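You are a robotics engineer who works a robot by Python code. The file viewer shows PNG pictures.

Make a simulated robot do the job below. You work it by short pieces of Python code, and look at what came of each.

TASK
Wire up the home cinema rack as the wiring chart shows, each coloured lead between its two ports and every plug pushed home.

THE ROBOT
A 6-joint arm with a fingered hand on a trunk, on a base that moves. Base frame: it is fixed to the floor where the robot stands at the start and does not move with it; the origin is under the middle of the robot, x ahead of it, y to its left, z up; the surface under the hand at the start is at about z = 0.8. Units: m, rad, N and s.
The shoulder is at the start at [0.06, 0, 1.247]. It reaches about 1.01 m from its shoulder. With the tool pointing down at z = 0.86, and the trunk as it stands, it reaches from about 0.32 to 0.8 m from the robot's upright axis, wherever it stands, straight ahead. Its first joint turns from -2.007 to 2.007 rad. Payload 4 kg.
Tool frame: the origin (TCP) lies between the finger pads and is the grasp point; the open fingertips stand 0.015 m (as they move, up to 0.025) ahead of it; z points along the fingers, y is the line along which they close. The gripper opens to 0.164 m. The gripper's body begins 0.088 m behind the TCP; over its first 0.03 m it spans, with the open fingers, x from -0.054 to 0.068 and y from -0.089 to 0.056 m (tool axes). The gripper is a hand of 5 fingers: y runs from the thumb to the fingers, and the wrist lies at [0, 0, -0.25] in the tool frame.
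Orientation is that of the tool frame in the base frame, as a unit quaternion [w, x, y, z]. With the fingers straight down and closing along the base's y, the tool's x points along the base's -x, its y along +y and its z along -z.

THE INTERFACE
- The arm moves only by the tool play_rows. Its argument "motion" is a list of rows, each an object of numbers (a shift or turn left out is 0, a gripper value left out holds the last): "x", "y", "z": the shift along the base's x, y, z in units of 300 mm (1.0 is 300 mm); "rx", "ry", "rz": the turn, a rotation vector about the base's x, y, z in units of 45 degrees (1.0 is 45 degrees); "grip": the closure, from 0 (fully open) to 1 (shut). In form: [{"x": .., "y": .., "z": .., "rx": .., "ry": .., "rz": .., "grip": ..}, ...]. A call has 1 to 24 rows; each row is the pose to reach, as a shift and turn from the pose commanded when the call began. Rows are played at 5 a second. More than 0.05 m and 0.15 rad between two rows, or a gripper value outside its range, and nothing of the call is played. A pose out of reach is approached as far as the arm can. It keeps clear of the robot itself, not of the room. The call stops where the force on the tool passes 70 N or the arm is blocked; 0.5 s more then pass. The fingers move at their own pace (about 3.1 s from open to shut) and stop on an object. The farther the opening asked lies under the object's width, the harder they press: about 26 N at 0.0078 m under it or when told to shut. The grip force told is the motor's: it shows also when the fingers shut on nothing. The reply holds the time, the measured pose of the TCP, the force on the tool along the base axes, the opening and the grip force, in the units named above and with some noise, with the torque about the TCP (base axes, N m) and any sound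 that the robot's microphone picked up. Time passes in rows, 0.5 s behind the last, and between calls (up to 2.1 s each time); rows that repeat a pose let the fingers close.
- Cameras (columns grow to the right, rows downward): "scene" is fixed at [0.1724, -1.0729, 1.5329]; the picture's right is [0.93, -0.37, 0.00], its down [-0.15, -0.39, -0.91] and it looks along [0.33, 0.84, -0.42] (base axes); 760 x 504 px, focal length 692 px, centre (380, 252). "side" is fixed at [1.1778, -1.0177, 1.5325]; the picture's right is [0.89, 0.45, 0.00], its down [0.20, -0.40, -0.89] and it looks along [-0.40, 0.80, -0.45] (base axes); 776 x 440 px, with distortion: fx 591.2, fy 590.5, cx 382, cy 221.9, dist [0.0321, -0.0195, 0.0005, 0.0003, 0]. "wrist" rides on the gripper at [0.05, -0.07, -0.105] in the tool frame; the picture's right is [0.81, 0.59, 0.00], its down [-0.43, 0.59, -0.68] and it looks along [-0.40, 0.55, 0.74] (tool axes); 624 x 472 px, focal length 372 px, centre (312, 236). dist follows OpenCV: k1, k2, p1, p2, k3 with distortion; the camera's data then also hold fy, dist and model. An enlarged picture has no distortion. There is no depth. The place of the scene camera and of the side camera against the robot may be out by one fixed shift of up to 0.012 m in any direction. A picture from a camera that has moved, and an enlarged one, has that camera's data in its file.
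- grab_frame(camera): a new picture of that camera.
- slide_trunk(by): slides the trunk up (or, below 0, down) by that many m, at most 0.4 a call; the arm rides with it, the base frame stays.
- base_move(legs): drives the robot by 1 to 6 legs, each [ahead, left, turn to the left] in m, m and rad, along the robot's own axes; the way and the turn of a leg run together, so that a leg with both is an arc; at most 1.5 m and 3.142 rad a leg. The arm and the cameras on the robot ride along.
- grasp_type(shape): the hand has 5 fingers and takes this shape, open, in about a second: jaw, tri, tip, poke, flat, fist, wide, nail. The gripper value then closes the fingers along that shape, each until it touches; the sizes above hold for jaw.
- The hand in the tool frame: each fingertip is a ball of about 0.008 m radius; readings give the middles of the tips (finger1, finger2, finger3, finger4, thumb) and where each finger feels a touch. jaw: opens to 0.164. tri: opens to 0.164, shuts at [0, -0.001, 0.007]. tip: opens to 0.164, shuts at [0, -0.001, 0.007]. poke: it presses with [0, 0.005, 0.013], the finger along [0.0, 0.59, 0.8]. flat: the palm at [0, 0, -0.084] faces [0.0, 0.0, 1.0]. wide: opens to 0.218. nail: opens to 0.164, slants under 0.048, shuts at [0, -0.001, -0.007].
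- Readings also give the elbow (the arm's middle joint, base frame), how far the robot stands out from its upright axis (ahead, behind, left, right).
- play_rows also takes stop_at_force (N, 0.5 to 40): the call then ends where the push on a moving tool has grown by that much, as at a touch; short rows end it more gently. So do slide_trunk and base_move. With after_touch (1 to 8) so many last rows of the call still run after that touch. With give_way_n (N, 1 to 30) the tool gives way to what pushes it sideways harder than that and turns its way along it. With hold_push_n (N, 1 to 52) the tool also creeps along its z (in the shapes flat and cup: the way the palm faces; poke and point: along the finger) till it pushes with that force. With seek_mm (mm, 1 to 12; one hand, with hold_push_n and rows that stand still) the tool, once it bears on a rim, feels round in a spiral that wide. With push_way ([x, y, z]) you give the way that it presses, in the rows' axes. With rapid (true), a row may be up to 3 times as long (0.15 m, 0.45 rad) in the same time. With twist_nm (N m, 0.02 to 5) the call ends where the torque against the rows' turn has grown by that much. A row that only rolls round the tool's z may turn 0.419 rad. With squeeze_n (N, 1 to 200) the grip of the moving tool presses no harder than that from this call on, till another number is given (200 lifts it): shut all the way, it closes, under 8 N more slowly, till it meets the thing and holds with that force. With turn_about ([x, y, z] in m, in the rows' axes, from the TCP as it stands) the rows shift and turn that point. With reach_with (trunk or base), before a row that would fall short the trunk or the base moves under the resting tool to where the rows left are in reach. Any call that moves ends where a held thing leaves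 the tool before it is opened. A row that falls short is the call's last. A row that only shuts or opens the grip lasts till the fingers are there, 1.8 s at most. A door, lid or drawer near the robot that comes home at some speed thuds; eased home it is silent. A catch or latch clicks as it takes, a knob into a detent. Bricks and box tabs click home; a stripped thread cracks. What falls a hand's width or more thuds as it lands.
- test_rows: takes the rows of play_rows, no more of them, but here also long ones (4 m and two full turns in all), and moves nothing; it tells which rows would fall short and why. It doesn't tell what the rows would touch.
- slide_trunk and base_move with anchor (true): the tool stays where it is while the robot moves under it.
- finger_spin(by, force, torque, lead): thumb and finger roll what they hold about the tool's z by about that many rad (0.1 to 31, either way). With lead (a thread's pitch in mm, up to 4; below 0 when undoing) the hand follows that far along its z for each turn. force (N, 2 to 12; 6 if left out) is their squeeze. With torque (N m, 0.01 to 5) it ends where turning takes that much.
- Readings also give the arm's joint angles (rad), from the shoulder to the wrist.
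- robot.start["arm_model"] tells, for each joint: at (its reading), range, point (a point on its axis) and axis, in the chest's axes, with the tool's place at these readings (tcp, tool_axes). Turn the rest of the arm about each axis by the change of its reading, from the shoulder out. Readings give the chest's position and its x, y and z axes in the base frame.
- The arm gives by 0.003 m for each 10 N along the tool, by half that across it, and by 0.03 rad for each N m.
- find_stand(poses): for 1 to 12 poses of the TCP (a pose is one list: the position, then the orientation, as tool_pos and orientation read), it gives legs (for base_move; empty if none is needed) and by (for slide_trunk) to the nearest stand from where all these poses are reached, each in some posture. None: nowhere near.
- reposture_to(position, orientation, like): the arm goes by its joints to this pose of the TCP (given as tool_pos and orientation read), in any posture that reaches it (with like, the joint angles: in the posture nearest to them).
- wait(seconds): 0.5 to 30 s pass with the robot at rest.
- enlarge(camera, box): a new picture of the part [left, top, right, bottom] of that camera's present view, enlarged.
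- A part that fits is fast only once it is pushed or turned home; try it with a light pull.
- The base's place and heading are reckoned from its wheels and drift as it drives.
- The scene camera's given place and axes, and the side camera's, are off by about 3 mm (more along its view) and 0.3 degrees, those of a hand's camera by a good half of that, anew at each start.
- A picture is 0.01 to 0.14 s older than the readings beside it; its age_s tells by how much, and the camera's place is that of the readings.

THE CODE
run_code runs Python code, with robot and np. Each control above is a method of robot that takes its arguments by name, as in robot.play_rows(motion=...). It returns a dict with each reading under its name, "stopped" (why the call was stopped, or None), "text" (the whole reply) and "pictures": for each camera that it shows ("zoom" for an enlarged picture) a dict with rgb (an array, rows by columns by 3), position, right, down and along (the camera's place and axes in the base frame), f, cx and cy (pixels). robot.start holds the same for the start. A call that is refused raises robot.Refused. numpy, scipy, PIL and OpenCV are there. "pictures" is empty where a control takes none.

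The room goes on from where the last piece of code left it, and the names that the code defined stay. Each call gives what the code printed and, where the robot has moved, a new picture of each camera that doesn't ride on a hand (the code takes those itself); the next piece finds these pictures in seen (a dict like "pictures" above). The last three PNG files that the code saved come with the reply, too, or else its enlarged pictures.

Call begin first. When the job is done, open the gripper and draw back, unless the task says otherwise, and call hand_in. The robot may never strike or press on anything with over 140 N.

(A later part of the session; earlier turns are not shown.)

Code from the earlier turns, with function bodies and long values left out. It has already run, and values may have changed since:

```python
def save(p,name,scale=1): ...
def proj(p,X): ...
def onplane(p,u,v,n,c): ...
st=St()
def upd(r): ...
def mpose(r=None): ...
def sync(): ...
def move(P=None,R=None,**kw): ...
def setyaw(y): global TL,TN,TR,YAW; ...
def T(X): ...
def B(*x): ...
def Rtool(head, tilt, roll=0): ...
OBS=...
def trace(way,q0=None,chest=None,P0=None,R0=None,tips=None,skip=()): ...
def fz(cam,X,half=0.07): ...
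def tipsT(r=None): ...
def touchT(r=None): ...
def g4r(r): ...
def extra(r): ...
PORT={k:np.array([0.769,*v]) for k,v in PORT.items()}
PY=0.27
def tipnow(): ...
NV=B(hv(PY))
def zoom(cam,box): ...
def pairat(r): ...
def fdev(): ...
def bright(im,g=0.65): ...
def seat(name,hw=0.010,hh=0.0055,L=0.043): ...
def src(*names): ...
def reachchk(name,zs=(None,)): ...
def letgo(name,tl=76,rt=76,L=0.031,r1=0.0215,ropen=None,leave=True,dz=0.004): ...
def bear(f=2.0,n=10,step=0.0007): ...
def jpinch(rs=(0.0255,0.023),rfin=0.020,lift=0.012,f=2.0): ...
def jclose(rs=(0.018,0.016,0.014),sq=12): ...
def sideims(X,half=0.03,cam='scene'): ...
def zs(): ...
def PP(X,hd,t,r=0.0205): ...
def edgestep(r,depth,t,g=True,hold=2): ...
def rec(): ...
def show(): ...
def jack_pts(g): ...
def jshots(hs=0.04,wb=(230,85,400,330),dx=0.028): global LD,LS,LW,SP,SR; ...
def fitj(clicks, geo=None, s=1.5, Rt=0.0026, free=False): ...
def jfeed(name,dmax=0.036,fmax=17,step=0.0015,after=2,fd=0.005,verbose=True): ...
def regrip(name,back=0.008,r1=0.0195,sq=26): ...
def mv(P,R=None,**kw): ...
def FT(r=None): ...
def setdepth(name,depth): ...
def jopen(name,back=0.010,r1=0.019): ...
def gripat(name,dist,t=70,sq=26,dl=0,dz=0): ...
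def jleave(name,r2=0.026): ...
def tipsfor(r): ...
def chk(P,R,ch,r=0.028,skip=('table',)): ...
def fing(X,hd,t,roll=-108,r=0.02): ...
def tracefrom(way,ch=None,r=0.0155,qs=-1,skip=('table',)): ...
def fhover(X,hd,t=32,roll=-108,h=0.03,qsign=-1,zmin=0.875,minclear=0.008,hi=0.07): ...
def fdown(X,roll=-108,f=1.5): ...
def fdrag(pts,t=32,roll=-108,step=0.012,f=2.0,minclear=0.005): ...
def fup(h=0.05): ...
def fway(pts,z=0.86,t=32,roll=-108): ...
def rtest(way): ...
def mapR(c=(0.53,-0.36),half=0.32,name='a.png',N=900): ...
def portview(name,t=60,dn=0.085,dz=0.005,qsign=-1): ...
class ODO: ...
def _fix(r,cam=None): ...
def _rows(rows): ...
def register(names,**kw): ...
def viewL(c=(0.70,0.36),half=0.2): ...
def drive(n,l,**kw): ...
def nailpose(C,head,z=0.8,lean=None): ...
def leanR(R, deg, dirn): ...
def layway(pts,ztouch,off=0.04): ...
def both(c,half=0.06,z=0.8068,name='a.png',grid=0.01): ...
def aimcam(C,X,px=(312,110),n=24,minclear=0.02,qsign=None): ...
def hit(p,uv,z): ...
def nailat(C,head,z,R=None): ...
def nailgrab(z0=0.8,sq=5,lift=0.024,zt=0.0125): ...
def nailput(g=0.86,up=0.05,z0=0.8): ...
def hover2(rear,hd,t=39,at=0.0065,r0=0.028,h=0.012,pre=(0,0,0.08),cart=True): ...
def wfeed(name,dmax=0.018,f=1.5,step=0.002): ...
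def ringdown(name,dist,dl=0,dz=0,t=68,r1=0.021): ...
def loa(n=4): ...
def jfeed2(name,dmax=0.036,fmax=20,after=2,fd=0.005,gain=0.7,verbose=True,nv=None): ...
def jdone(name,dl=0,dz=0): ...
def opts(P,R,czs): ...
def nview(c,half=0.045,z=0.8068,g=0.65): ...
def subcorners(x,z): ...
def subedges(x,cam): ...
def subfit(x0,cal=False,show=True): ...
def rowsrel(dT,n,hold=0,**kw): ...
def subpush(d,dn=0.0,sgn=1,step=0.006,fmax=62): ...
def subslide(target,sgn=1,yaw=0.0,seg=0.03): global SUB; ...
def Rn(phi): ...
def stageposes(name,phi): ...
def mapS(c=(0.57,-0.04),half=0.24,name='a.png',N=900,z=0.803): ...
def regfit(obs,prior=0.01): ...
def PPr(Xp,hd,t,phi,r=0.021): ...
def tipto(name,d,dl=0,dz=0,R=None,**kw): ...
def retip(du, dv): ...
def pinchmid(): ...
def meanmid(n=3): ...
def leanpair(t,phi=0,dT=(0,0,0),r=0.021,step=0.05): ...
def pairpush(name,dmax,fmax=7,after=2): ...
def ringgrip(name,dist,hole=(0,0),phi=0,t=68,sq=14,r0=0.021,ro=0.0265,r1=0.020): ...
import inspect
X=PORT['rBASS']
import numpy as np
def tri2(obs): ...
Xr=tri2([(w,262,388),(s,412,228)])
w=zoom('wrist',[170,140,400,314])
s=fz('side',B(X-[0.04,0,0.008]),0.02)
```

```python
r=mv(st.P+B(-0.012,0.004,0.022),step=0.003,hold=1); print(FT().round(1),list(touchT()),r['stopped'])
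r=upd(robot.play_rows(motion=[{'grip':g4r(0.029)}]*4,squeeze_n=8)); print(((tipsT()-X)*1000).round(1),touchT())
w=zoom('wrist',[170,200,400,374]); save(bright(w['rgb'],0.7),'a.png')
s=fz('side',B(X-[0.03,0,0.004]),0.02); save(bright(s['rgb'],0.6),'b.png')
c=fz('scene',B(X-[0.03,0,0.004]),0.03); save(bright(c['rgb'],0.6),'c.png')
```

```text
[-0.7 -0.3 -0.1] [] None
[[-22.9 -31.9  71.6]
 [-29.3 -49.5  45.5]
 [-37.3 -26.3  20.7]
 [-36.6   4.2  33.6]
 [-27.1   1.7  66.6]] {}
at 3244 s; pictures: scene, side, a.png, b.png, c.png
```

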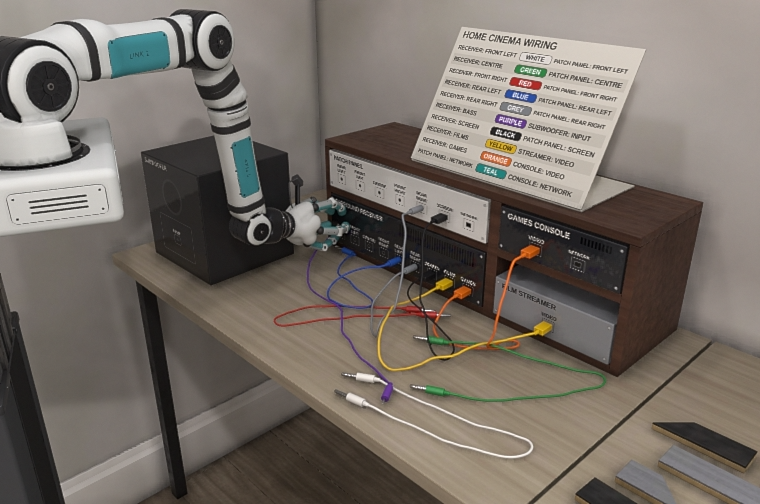

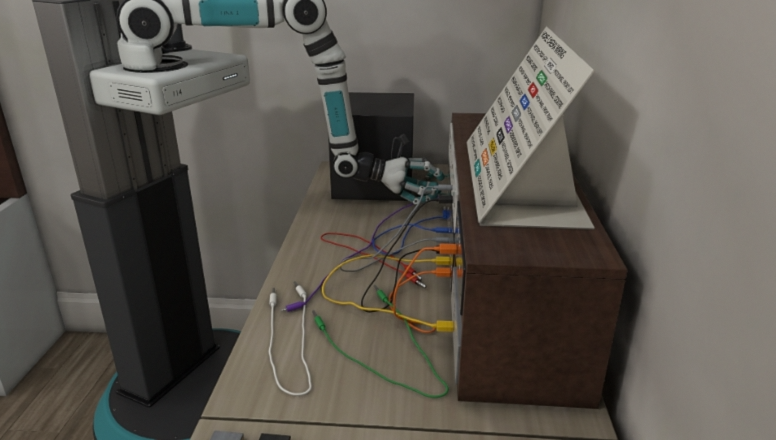

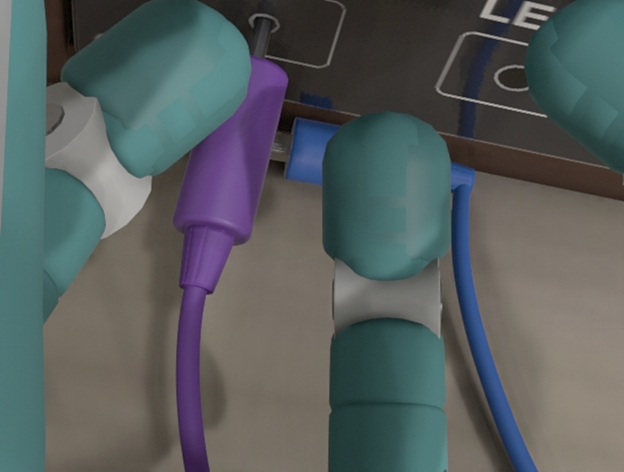

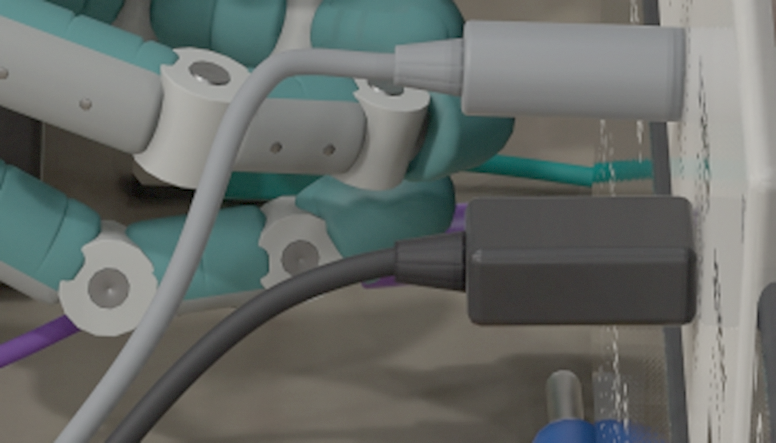

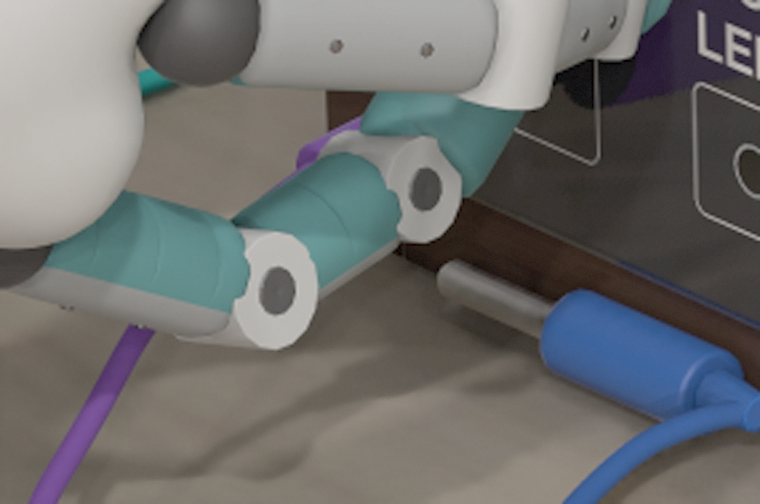

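```python
w1=w
print(proj(w1,Xr),proj(w1,B(X)))
r=mv(st.P+B(-0.035,-0.004,0.006),step=0.005,hold=2); print(FT().round(1),list(touchT()),r['stopped'])
w2=zoom('wrist',[170,130,400,304]); save(bright(w2['rgb'],0.7),'a.png'); print(proj(w2,Xr),proj(w2,B(X)))
s=fz('side',B(X-[0.03,0,0.004]),0.02); save(bright(s['rgb'],0.6),'b.png'); print(proj(s,Xr))
c=fz('scene',B(X-[0.03,0,0.004]),0.03); save(bright(c['rgb'],0.6),'c.png'); print(proj(c,Xr),proj(c,B(X)))
```

```text
[200.3451 228.4176] [258.5963  21.2476]
[-0.1 -0.  -0.3] [] None
[209.8385 265.3464] [261.1641  91.8963]
[361.2648 254.1007]
[313.2941 199.6797] [524.3732  80.847 ]
at 3247 s; pictures: scene, side, a.png, b.png, c.png
```

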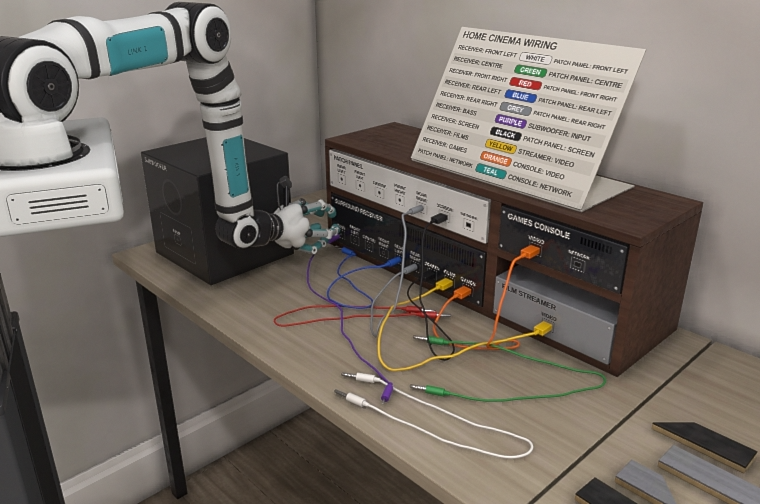

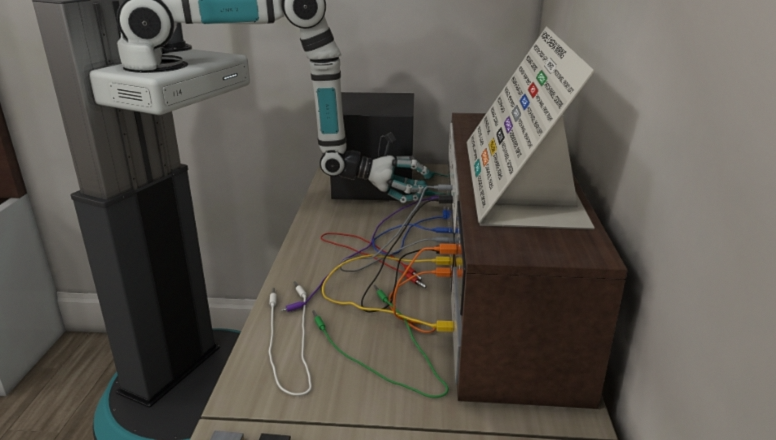

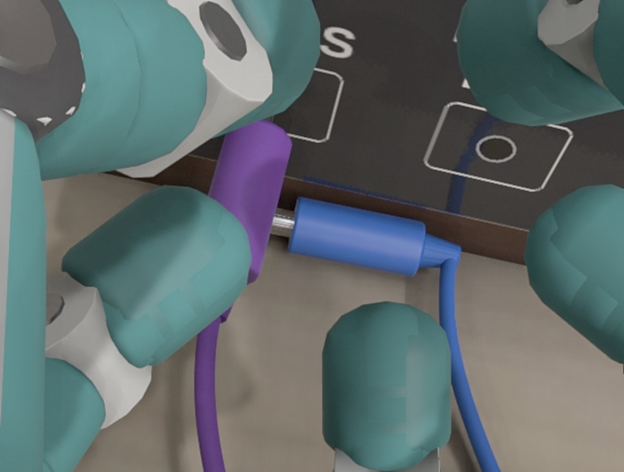

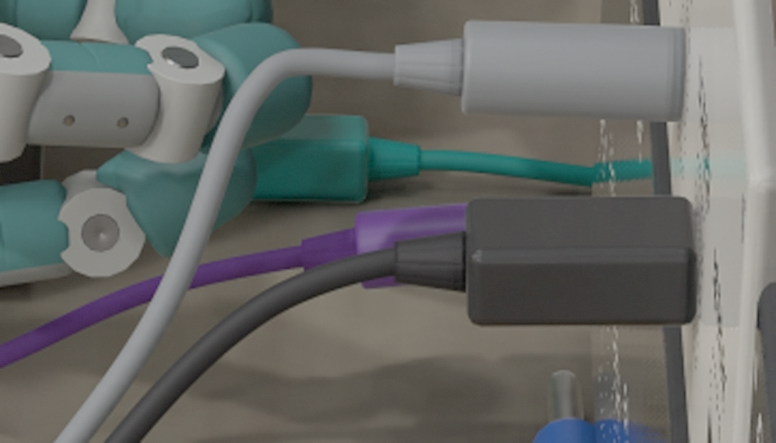

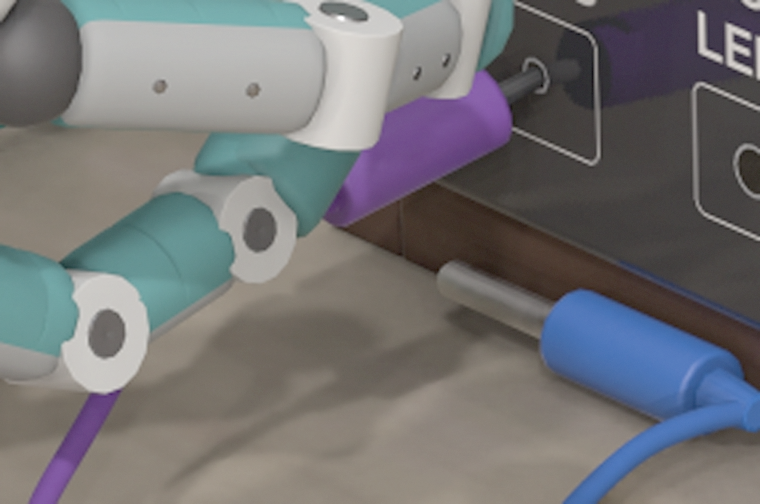

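```python
print((T(onplane(w1,211,228,TN,X[0]-0.041))-X)*1000,(T(tri2([(w1,211,228),(s,361,250)]))-X)*1000)
import dis
for t in (60,64,68,72):
  for phi in (10,16,23):
    R=Rn(phi)@Rtool(PY,t,-72); C=B(X+[-0.031,0,-0.0062]); P=C-R@np.array([0,0,0.005])
    tr=trace([(P,R)],skip=()); print(t,phi,round(tr['margin'],3),{k:v for k,v in tr['clear'].items() if v[0]<0.02})
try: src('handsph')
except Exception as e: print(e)
print(OBS)
```

```text
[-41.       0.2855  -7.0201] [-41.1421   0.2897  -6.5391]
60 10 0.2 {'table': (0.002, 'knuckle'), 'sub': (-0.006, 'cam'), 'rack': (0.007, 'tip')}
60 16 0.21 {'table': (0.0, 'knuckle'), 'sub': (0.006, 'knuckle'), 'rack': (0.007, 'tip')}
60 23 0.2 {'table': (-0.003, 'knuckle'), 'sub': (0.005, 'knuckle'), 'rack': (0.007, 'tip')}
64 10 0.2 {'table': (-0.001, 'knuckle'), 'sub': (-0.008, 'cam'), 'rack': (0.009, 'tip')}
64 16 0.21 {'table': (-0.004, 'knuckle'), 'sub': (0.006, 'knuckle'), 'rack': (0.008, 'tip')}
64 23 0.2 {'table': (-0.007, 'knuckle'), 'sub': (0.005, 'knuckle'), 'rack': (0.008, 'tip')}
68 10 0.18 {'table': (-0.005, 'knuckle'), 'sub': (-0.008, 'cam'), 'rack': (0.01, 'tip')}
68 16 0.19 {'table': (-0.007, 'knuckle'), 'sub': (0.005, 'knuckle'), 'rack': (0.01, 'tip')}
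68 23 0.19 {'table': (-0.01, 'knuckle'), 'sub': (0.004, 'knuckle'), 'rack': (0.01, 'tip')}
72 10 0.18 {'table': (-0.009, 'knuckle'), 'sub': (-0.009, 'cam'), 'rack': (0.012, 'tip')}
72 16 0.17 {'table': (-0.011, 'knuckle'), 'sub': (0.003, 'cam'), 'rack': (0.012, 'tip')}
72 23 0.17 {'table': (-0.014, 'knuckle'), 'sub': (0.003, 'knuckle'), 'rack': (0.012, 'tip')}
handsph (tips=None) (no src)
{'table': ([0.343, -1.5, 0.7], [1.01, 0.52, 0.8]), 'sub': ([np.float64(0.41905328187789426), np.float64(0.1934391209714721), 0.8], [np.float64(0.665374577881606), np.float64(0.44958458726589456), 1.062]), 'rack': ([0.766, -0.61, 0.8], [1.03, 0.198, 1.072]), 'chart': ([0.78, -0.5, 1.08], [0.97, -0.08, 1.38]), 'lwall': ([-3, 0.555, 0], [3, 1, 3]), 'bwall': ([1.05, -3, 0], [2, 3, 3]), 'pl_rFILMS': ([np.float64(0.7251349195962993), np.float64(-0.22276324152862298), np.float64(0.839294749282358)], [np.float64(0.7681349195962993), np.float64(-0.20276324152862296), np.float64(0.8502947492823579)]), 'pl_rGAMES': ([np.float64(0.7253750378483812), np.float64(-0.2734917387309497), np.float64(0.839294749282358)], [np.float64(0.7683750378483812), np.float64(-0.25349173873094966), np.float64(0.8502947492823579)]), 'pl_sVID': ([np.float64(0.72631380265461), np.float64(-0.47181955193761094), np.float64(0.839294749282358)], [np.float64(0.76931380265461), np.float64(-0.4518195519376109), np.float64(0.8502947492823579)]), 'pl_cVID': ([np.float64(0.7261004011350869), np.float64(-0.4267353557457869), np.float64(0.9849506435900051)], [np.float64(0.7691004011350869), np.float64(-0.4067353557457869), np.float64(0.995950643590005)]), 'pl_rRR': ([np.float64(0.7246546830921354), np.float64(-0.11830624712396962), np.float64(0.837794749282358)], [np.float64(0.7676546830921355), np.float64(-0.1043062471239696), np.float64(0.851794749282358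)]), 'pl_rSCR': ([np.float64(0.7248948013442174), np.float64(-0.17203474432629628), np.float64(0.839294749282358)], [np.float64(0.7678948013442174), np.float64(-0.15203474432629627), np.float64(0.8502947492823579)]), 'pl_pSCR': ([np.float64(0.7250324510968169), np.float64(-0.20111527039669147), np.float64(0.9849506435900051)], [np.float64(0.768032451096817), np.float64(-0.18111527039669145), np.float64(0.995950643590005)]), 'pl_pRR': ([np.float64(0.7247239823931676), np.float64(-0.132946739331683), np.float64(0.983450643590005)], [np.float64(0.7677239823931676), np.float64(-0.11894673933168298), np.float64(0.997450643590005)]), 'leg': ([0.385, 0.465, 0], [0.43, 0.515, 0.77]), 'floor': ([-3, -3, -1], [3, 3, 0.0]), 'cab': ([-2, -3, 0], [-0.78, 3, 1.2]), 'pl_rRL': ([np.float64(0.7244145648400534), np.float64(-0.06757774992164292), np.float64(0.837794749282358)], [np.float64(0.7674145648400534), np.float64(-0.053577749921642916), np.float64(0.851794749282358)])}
at 3247 s; pictures: none, as the robot has not moved
```

```python
def ringover(G,t=66,phi=16,ro=0.029,r1=0.0205,hd=None):
    hd=PY if hd is None else hd
    R=Rn(phi)@Rtool(hd,t,-72); dn=Rn(phi)@np.array([0,0,-1.]); C=B(G); P=C-R@np.array([0,0,0.006])
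    h=(R@(pairat(ro)-np.array([0,0,0.006])))@dn
    P1=P-dn*(h+0.017); P2=P-dn*(h-0.013)
    tr=trace([(P1,R)],skip=()); print(tr['margin'],{k:v for k,v in tr['clear'].items() if v[0]<0.02})
    mv(P1,R,step=0.006,astep=0.05,hold=2,grip=g4r(ro)); e=P1-mpose()[0]; print('err',(T(e)*1000).round(1),FT().round(1),list(touchT()))
    return R,P,P2,dn
RG,PGr,PG2,dn=ringover(X+[-0.031,0.0001,-0.0052])
w=zoom('wrist',[170,170,400,344]); save(bright(w['rgb'],0.7),'a.png')
print(((tipsT()-X)*1000).round(1))
for k in (2,3): print(proj(w,B(tipsT()[k])))
```

```text
0.2 {'sub': (0.013, 'knuckle'), 'rack': (0.01, 'tip')}
err [-4.4 -0.4  0.2] [-0.1  0.6  0.1] []
[[-14.4 -18.5  55.2]
 [-22.1 -39.4  32. ]
 [-35.7 -19.7   6.6]
 [-36.8  11.8  16.4]
 [-22.8  13.8  47.7]]
[387.8169 244.0862]
[201.9313 154.3922]
at 3249 s; pictures: scene, side, a.png
```

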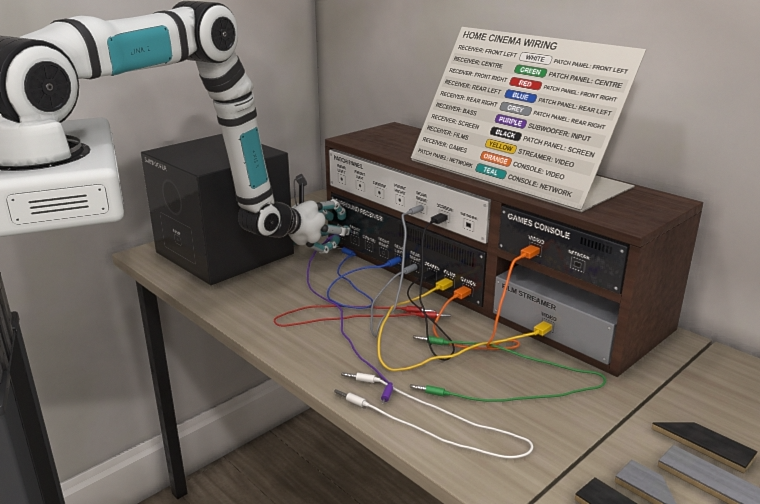

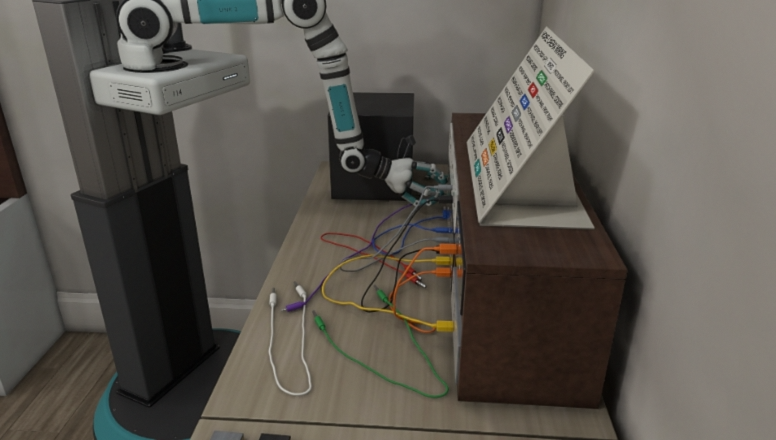

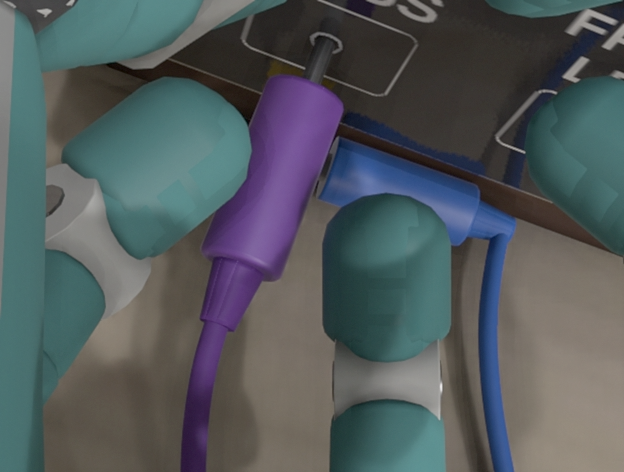

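```python
print((T(st.P-mpose()[0])*1000).round(1)); sync(); print((T(st.P-mpose()[0])*1000).round(1))
upd(robot.play_rows(motion=[{'grip':g4r(0.0325)}]*3))
P0=st.P.copy(); Pa=PG2-dn*0.030-dn*0.002
mv(Pa,RG,step=0.003,hold=2); print((T(Pa-mpose()[0])*1000).round(1),((tipsT()[2:4]-X)*1000).round(1))
for k in range(1,5):
    r=mv(Pa+(PG2-Pa)*k/4*0.9,RG,step=0.003,hold=1); print(FT().round(1),list(touchT()),((tipsT()[2:4]-X)*1000).round(1).tolist())
    if touchT(): break
w=zoom('wrist',[170,130,400,304]); save(bright(w['rgb'],0.7),'a.png')
c=fz('scene',B(X-[0.04,0,0.014]),0.05); save(bright(c['rgb'],0.6),'c.png')
```

```text
[-4.4 -0.4  0.2]
[0. 0. 0.]
[-0.7  0.1  0.7] [[-40.9 -23.3   4.9]
 [-40.8  13.5  16.2]]
[-0.   0.2  0.1] [] [[-41.8, -21.5, -2.2], [-41.7, 15.3, 9.1]]
[-0.4  0.5 -0.2] [] [[-41.0, -18.5, -8.9], [-40.9, 18.3, 2.4]]
[ 0.   0.1 -0.7] [] [[-40.7, -16.8, -16.1], [-40.5, 20.0, -4.9]]
[-0.5  0.2 -0.4] [] [[-41.4, -15.9, -22.4], [-41.1, 20.9, -11.1]]
at 3255 s; pictures: scene, side, a.png, c.png
```

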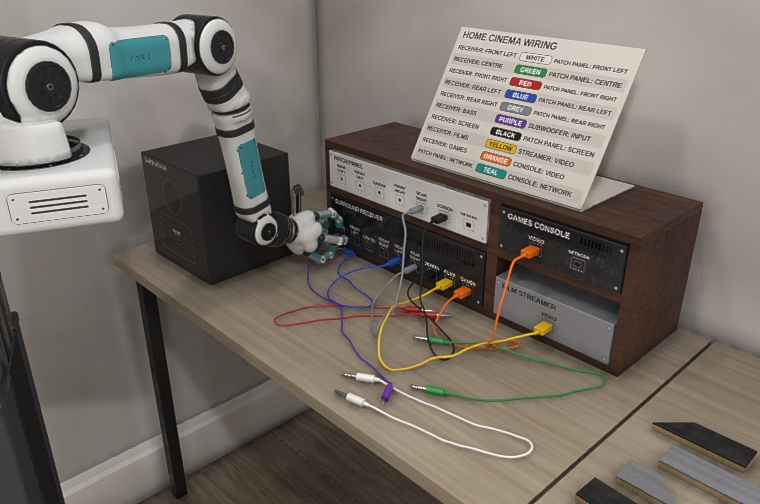

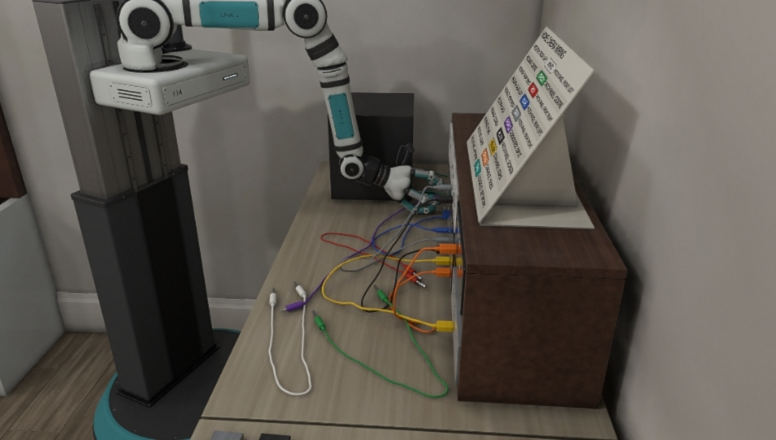

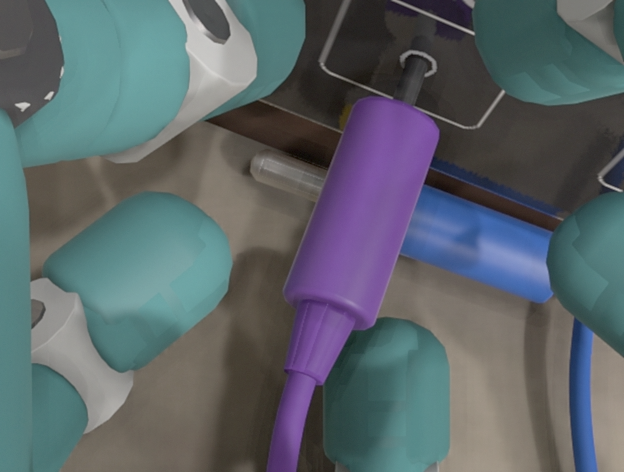

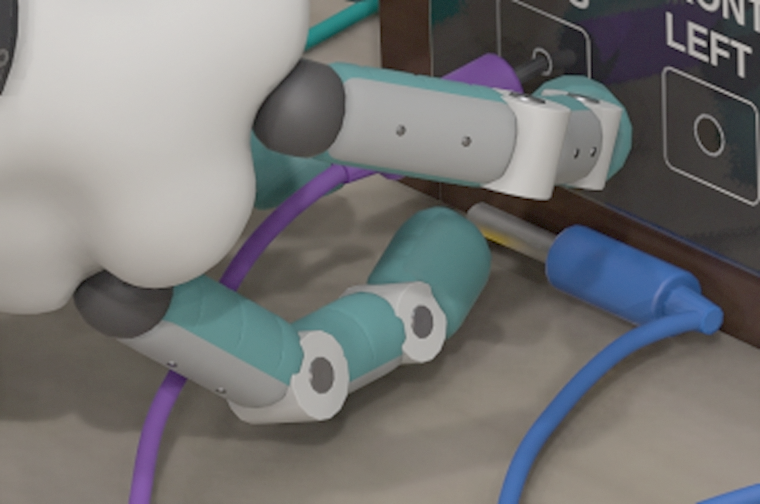

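```python
Pb=st.P.copy(); PGr2=PGr+NV*0.0015
for k,rr in enumerate((0.030,0.027,0.024,0.0215)):
    r=mv(Pb+(PGr2-Pb)*(k+1)/4,RG,step=0.003,hold=0); upd(robot.play_rows(motion=[{'grip':g4r(rr)}]*2)); print(FT().round(1),list(touchT()),((tipsT()[2:4]-X)*1000).round(1).tolist())
print(((tipsT()-X)*1000).round(1), (T(PGr2-mpose()[0])*1000).round(1))
w=zoom('wrist',[170,130,400,304]); save(bright(w['rgb'],0.7),'a.png')
c=fz('scene',B(X-[0.04,0,0.014]),0.05); save(bright(c['rgb'],0.6),'c.png')
```

```text
[ 0.1 -0.3 -0. ] [] [[-39.2, -14.2, -20.3], [-40.4, 20.4, -11.5]]
[0.2 0.1 0.1] [] [[-38.7, -10.1, -21.0], [-38.2, 18.1, -12.8]]
[-0.3 -0.  -0.1] [] [[-36.1, -11.3, -24.2], [-37.3, 16.6, -16.1]]
[ 0.1 -0.3  1. ] [] [[-37.3, -7.9, -24.1], [-36.4, 15.0, -17.5]]
[[-20.3  -5.2  12.6]
 [-25.9 -21.2  -5.3]
 [-37.3  -7.9 -24.1]
 [-36.4  15.  -17.5]
 [-27.9  17.6   5.6]] [0.6 0.7 0.3]
at 3262 s; pictures: scene, side, a.png, c.png
```

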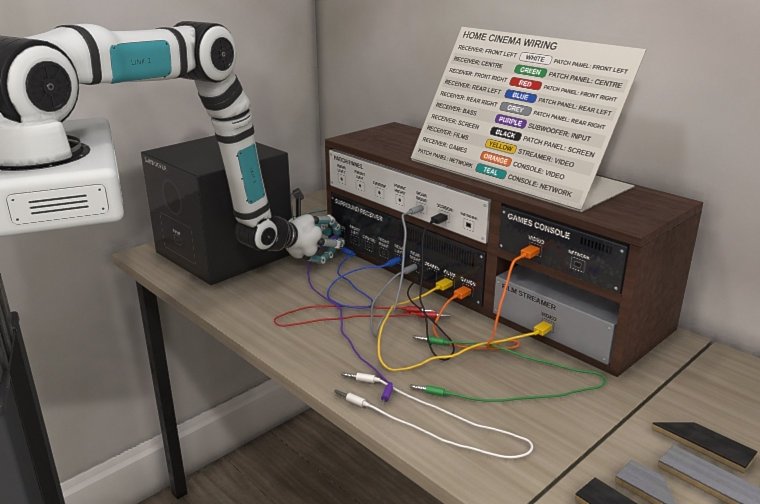

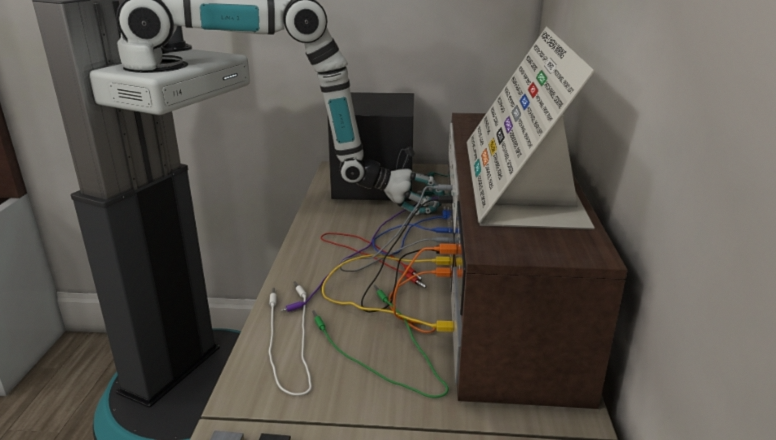

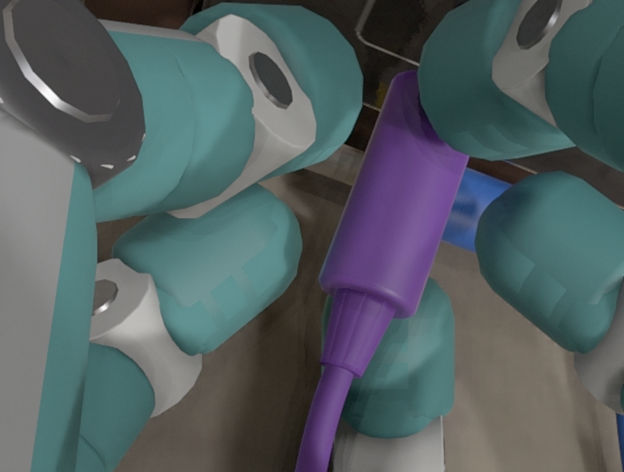

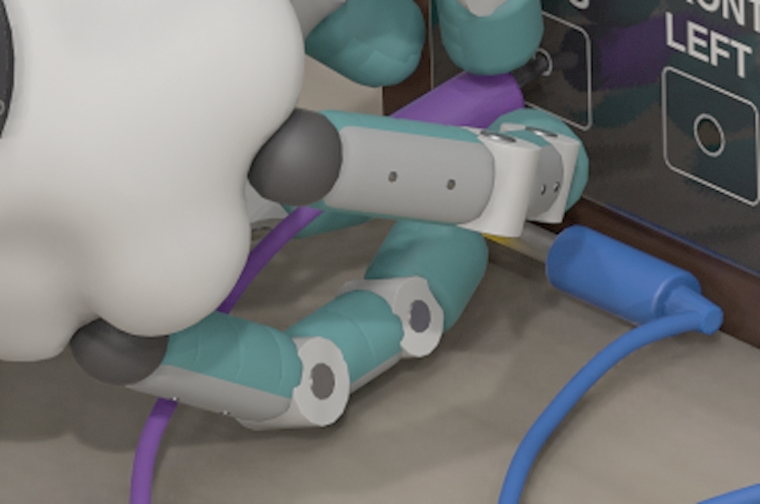

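```python
r=upd(robot.play_rows(motion=[{'grip':1.0}]*4,squeeze_n=6)); print(r['opening'],r['grip_force'],FT().round(1),{k:((np.array(v)-X)*1000).round(1).tolist() for k,v in touchT().items()})
r=upd(robot.play_rows(motion=[{'grip':1.0}]*3,squeeze_n=12)); print(r['opening'],r['grip_force'],FT().round(1),T(r['moment']).round(2),{k:((np.array(v)-X)*1000).round(1).tolist() for k,v in touchT().items()})
print(((tipsT()-X)*1000).round(1))
w=zoom('wrist',[170,130,400,304]); save(bright(w['rgb'],0.7),'a.png')
c=fz('scene',B(X-[0.04,0,0.014]),0.05); save(bright(c['rgb'],0.6),'c.png')
s=fz('side',B(X-[0.03,0,0.004]),0.02); save(bright(s['rgb'],0.6),'b.png')
```

```text
0.0097 6.4 [-0.8 -0.7  1.2] {1: [-18.6, -1.3, 2.9], 2: [-27.4, -7.6, -5.5], 3: [-34.1, -2.3, -13.0], 4: [-35.1, 6.6, -9.0], 5: [-27.0, 6.6, -2.2]}
0.0096 12.0 [-1.1 -1.6  2.4] [-0.01 -0.09 -0.06] {1: [-18.6, -2.2, 3.6], 2: [-26.4, -7.0, -5.1], 3: [-34.5, -2.9, -13.2], 4: [-33.6, 6.4, -9.3], 5: [-27.2, 6.9, -1.7]}
[[-22.3  -3.8   9. ]
 [-27.5 -11.   -5.1]
 [-32.7  -5.6 -17.2]
 [-33.3  11.6 -11.1]
 [-28.5  10.6   1.2]]
at 3267 s; pictures: scene, side, a.png, c.png, b.png
```

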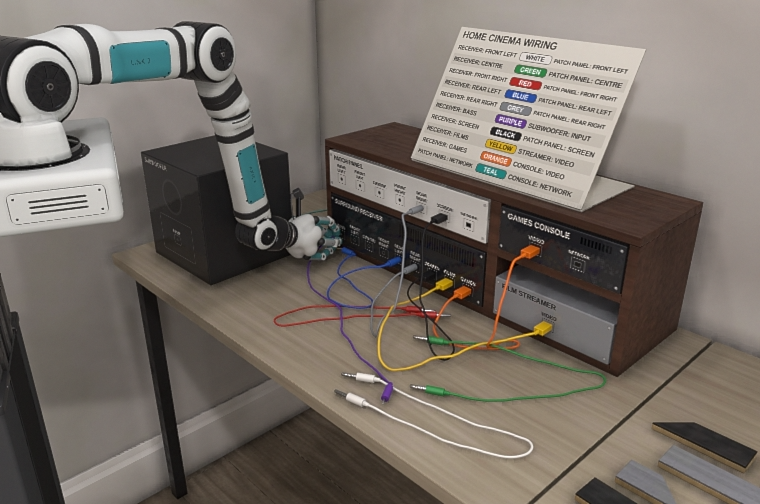

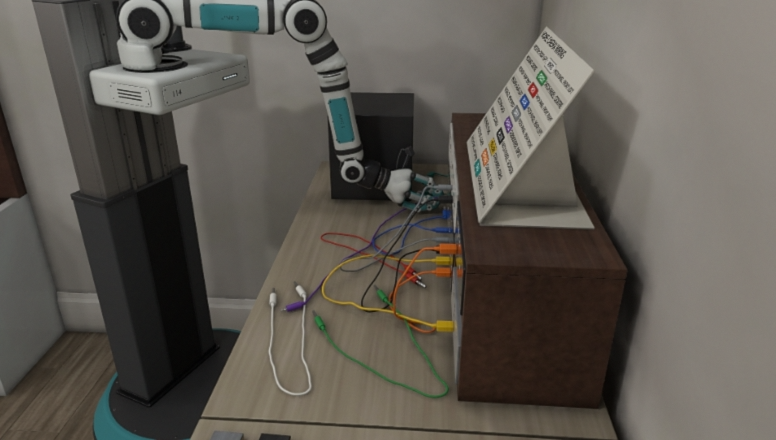

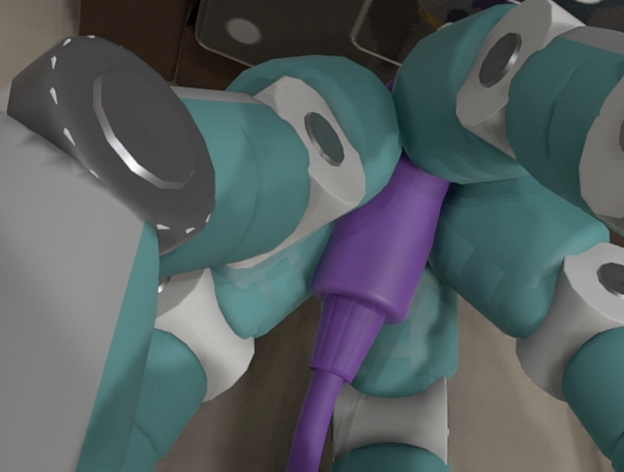

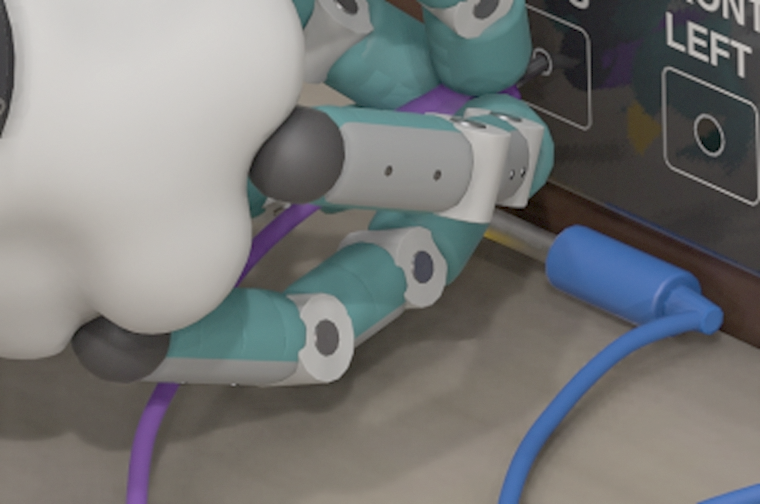

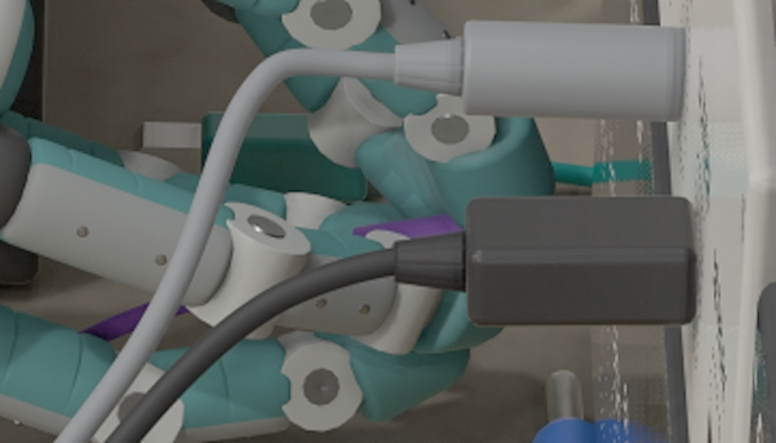

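```python
from scipy.spatial.transform import Rotation as Rot
def rotabout(H,axisT,deg,step=0.002,astep=0.03,hold=2):
    Q=Rot.from_rotvec(B(np.array(axisT,float))*np.radians(deg)).as_matrix(); C=B(H)
    return mv(C+Q@(st.P-C),Q@st.R,step=step,astep=astep,hold=hold)
print(B(np.array([0,1.,0])),B(0,0,0))
H=X+[0.002,-0.0003,-0.0005]
for k in range(3):
    r=rotabout(H,[0,1,0],3); print(FT().round(1),T(r['moment']).round(2),list(touchT()))
r=upd(robot.play_rows(motion=[{'grip':1.0}]*3,squeeze_n=20)); print(r['opening'],r['grip_force'],FT().round(1),T(r['moment']).round(2),{k:((np.array(v)-X)*1000).round(1).tolist() for k,v in touchT().items()})
st.f0=np.array(st.r['fingertips']); setdepth('rBASS',0.004)
c=fz('scene',B(X-[0.02,0,0.004]),0.03); save(bright(c['rgb'],0.6),'c.png')
w=zoom('wrist',[170,130,400,304]); save(bright(w['rgb'],0.7),'a.png')
```

```text
[-0.3746  0.9272  0.    ] [0. 0. 0.]
[ 0.7 -2.2  3. ] [-0.   -0.11 -0.06] [1, 2, 3, 4, 5]
[ 0.2 -1.6  3.2] [-0.06 -0.1  -0.06] [1, 2, 3, 4, 5]
[-1.6 -1.8  2.9] [-0.03 -0.15 -0.06] [1, 2, 3, 4, 5]
0.0095 20.0 [-1.3 -1.8  3.8] [ 0.   -0.18 -0.04] {1: [-17.9, -3.1, 5.8], 2: [-28.2, -8.1, -0.1], 3: [-34.5, -4.2, -5.8], 4: [-34.9, 5.3, -3.1], 5: [-27.7, 5.4, 3.0]}
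at 3270 s; pictures: scene, side, c.png, a.png
```

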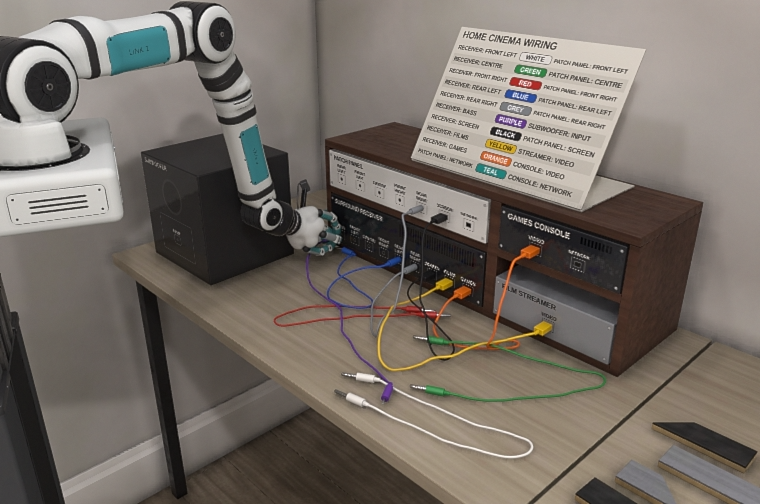

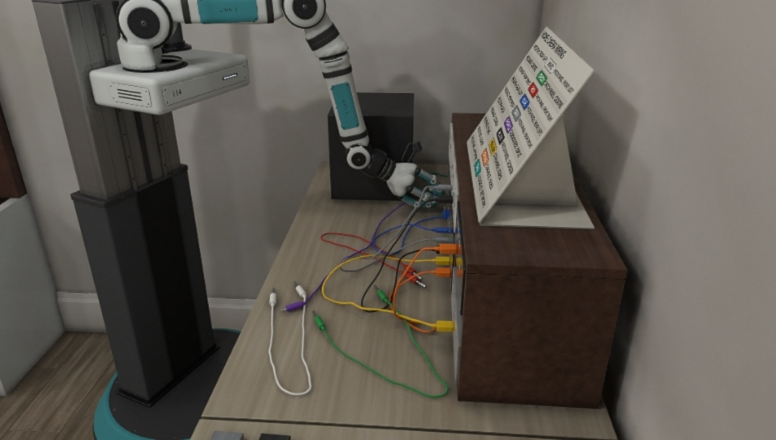

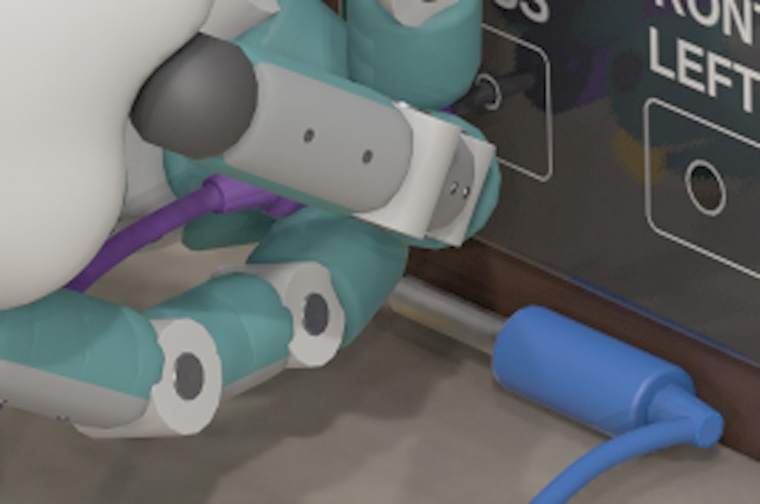

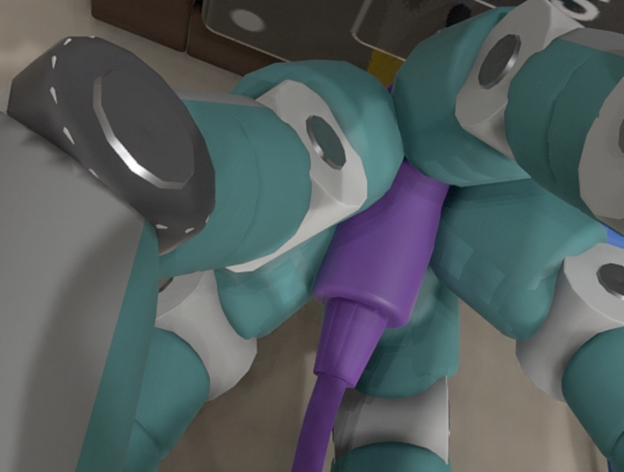

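```python
def jfeed3(name,dmax=0.019,fmax=20,after=2,fd=0.005,k=7000,nv=None,X=None):
    X=PORT[name] if X is None else X; nv=NV if nv is None else nv; heard=None; o=[]; why=''
    r=upd(robot.play_rows(motion=[{}]*2)); F=T(r['mean force'])
    for i in range(40):
        lat=np.clip(np.array([0,F[1],F[2]])/k,-0.0006,0.0006)*(np.abs([0,F[1],F[2]])>1.0)
        s=0.001 if np.hypot(F[1],F[2])<3.5+0.3*abs(F[0]) else 0.0002
        r=move(st.P+nv*s+B(lat),hold=2,quiet=True); F=T(r['mean force']); e=tipnow()-X; ex=extra(r)
        M=T(r['moment'])+np.cross(T(np.array(r['tool_pos']))-X,F)
        o.append('%s %s %s%s'%((e*1000).round(1).tolist(),F.round(1).tolist(),M[1:].round(2).tolist(),ex if ex else ''))
        if any('snap' in s or 'click' in s for s in ex) and heard is None: heard=i
        if heard is not None and i>=heard+after: why='snap'; break
        tp=[k_ for k_,v in touchT().items() if v[0]>X[0]-0.0022 and np.hypot(v[1]-X[1],v[2]-X[2])>0.009]
        if tp: why='panel %s'%tp; break
        if -F[0]>fmax or e[0]>dmax or fdev()>fd or np.hypot(F[1],F[2])>9: why='limit fdev %.1f'%(fdev()*1000); break
    print('\n'.join(o),why); return heard is not None
ok=jfeed3('rBASS',dmax=0.017,fmax=18)
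print({k:((np.array(v)-X)*1000).round(1).tolist() for k,v in touchT().items()})
c=fz('scene',B(X-[0.02,0,0.004]),0.03); save(bright(c['rgb'],0.6),'c.png')
w=zoom('wrist',[170,130,400,304]); save(bright(w['rgb'],0.7),'a.png')
```

```text
[5.0, 0.8, -0.3] [-0.8, -0.7, 2.2] [-0.02, 0.0]
[5.1, 0.9, -0.1] [-1.9, -1.0, 2.4] [-0.02, 0.03]
[5.2, 0.2, 0.6] [-2.4, -1.1, 0.7] [-0.01, 0.0]
[5.2, 0.1, 0.7] [-2.3, -0.9, 0.8] [-0.02, 0.01]
[6.5, 0.7, -0.1] [-3.0, -1.4, 2.1] [0.02, 0.02]
[7.6, 0.0, 0.3] [-2.8, -0.7, 0.8] [0.01, 0.01]
[7.6, -0.1, 0.3] [-2.6, -0.6, 0.4] [-0.01, -0.03]
[8.0, -0.5, -0.2] [-3.4, -1.3, 1.4] [-0.05, 0.0]
[8.4, -0.4, 0.0] [-5.0, -1.5, 0.7] [-0.04, 0.04]
[10.4, -0.3, 0.8] [-6.1, -0.9, 2.0] [-0.02, 0.04]
[11.6, 0.2, 0.1] [-7.5, -1.5, 1.8] [-0.02, -0.01]
[11.6, 0.2, 0.2] [-8.1, -1.3, 2.0] [-0.03, -0.03]
[12.1, 0.0, 0.0] [-9.3, -0.3, 1.6] [-0.03, 0.0]
[12.9, -0.5, 1.7] [-10.3, -0.4, 1.5] [-0.06, -0.02]
[13.3, -0.6, 1.7] [-12.1, -0.3, 1.5] [-0.09, -0.05]
[12.6, 0.6, 1.7] [-11.9, 0.1, 2.4] [-0.01, -0.0]
[15.3, 0.2, 1.0] [-8.9, 0.2, 0.4] [-0.05, -0.02]['heard: snap']
[15.3, 0.2, 1.0] [-9.8, -0.0, -0.3] [-0.05, 0.02]
[15.5, 0.2, 1.0] [-11.0, 0.4, 0.0] [-0.08, -0.03] snap
{1: [-5.0, -3.5, 7.8], 2: [-17.4, -8.0, 0.1], 3: [-23.5, -4.3, -4.9], 4: [-23.8, 4.8, -1.7], 5: [-15.5, 5.6, 4.8]}
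at 3284 s; pictures: scene, side, c.png, a.png
```

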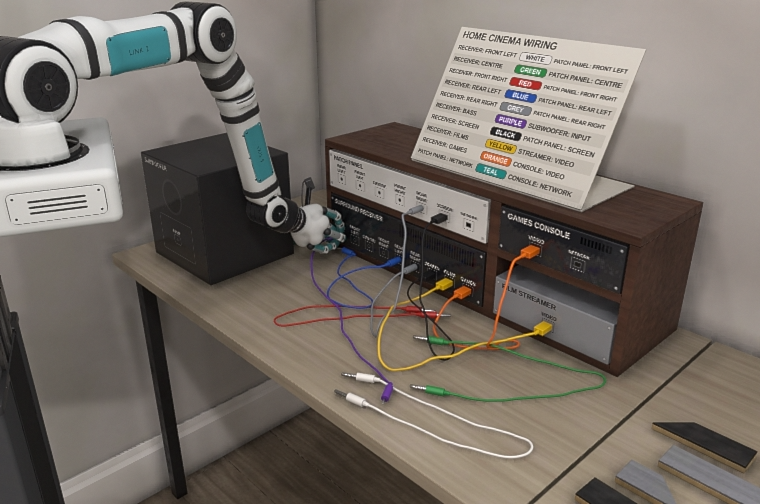

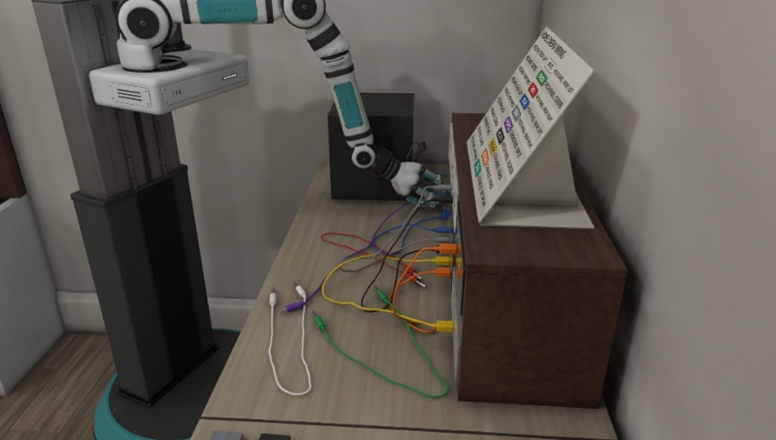

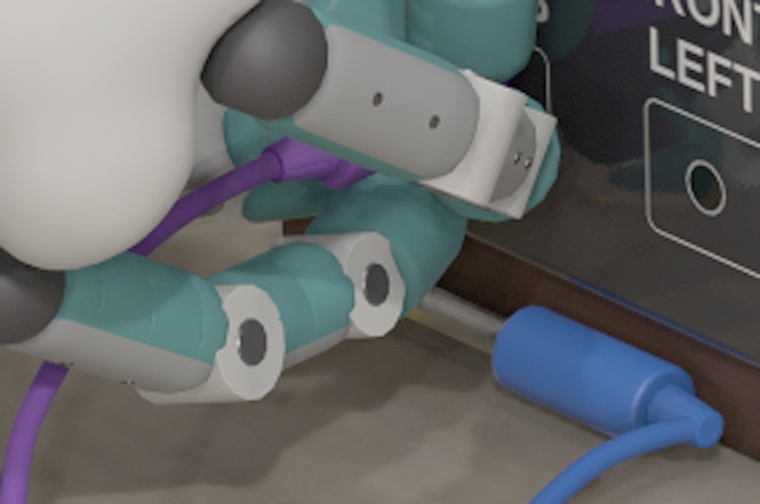

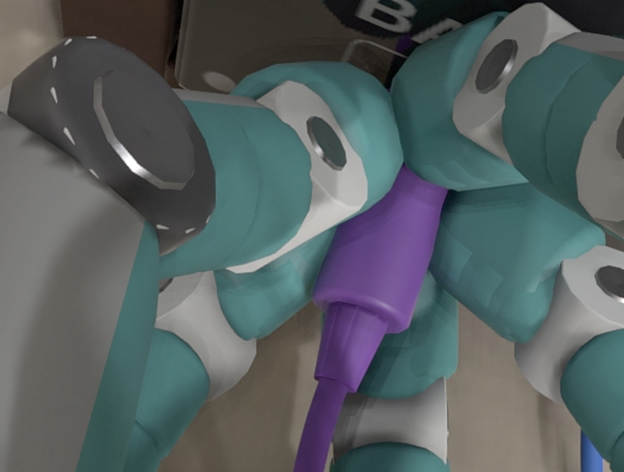

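```python
def ringleave(phi,nv=None,up=0.05,back=0.025,ro=0.032):
    nv=NV if nv is None else nv; dn=Rn(phi)@np.array([0,0,-1.])
    for i in range(6):
        F=upd(robot.play_rows(motion=[{}]*2))['mean force']; fn=np.array(F)@nv
        if fn>-2.0: break
        move(st.P-nv*min(0.002,-fn*0.0003),hold=1,quiet=True)
    print('unloaded',FT().round(1))
    upd(robot.play_rows(motion=[{'grip':g4r(0.0175)}]*3)); print(FT().round(1),list(touchT()))
    mv(st.P-nv*0.005,step=0.002,hold=0); upd(robot.play_rows(motion=[{'grip':g4r(0.021)}]*2)); print(FT().round(1),list(touchT()))
    mv(st.P-nv*0.006-dn*0.004,step=0.003,hold=0); upd(robot.play_rows(motion=[{'grip':g4r(0.025)}]*2)); print(FT().round(1),list(touchT()))
    mv(st.P-nv*0.006-dn*0.006,step=0.003,hold=0); upd(robot.play_rows(motion=[{'grip':g4r(ro)}]*2)); print(FT().round(1),list(touchT()))
    mv(st.P-nv*0.004-dn*0.018,step=0.004,hold=0); print(FT().round(1),list(touchT()))
    mv(st.P-nv*back-dn*(up-0.018),step=0.008,hold=1); print(FT().round(1),list(touchT()))
ringleave(16)
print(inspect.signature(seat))
c=fz('scene',B(X-[0.02,0,0.004]),0.03); save(bright(c['rgb'],0.6),'c.png')
w=zoom('wrist',[130,130,430,357]); save(bright(w['rgb'],0.7),'a.png')
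```

```text
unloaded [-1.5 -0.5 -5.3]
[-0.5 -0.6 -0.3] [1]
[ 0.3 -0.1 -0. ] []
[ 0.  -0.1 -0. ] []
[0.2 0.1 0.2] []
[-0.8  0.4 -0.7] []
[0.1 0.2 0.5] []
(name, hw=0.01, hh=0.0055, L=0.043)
at 3300 s; pictures: scene, side, c.png, a.png
```

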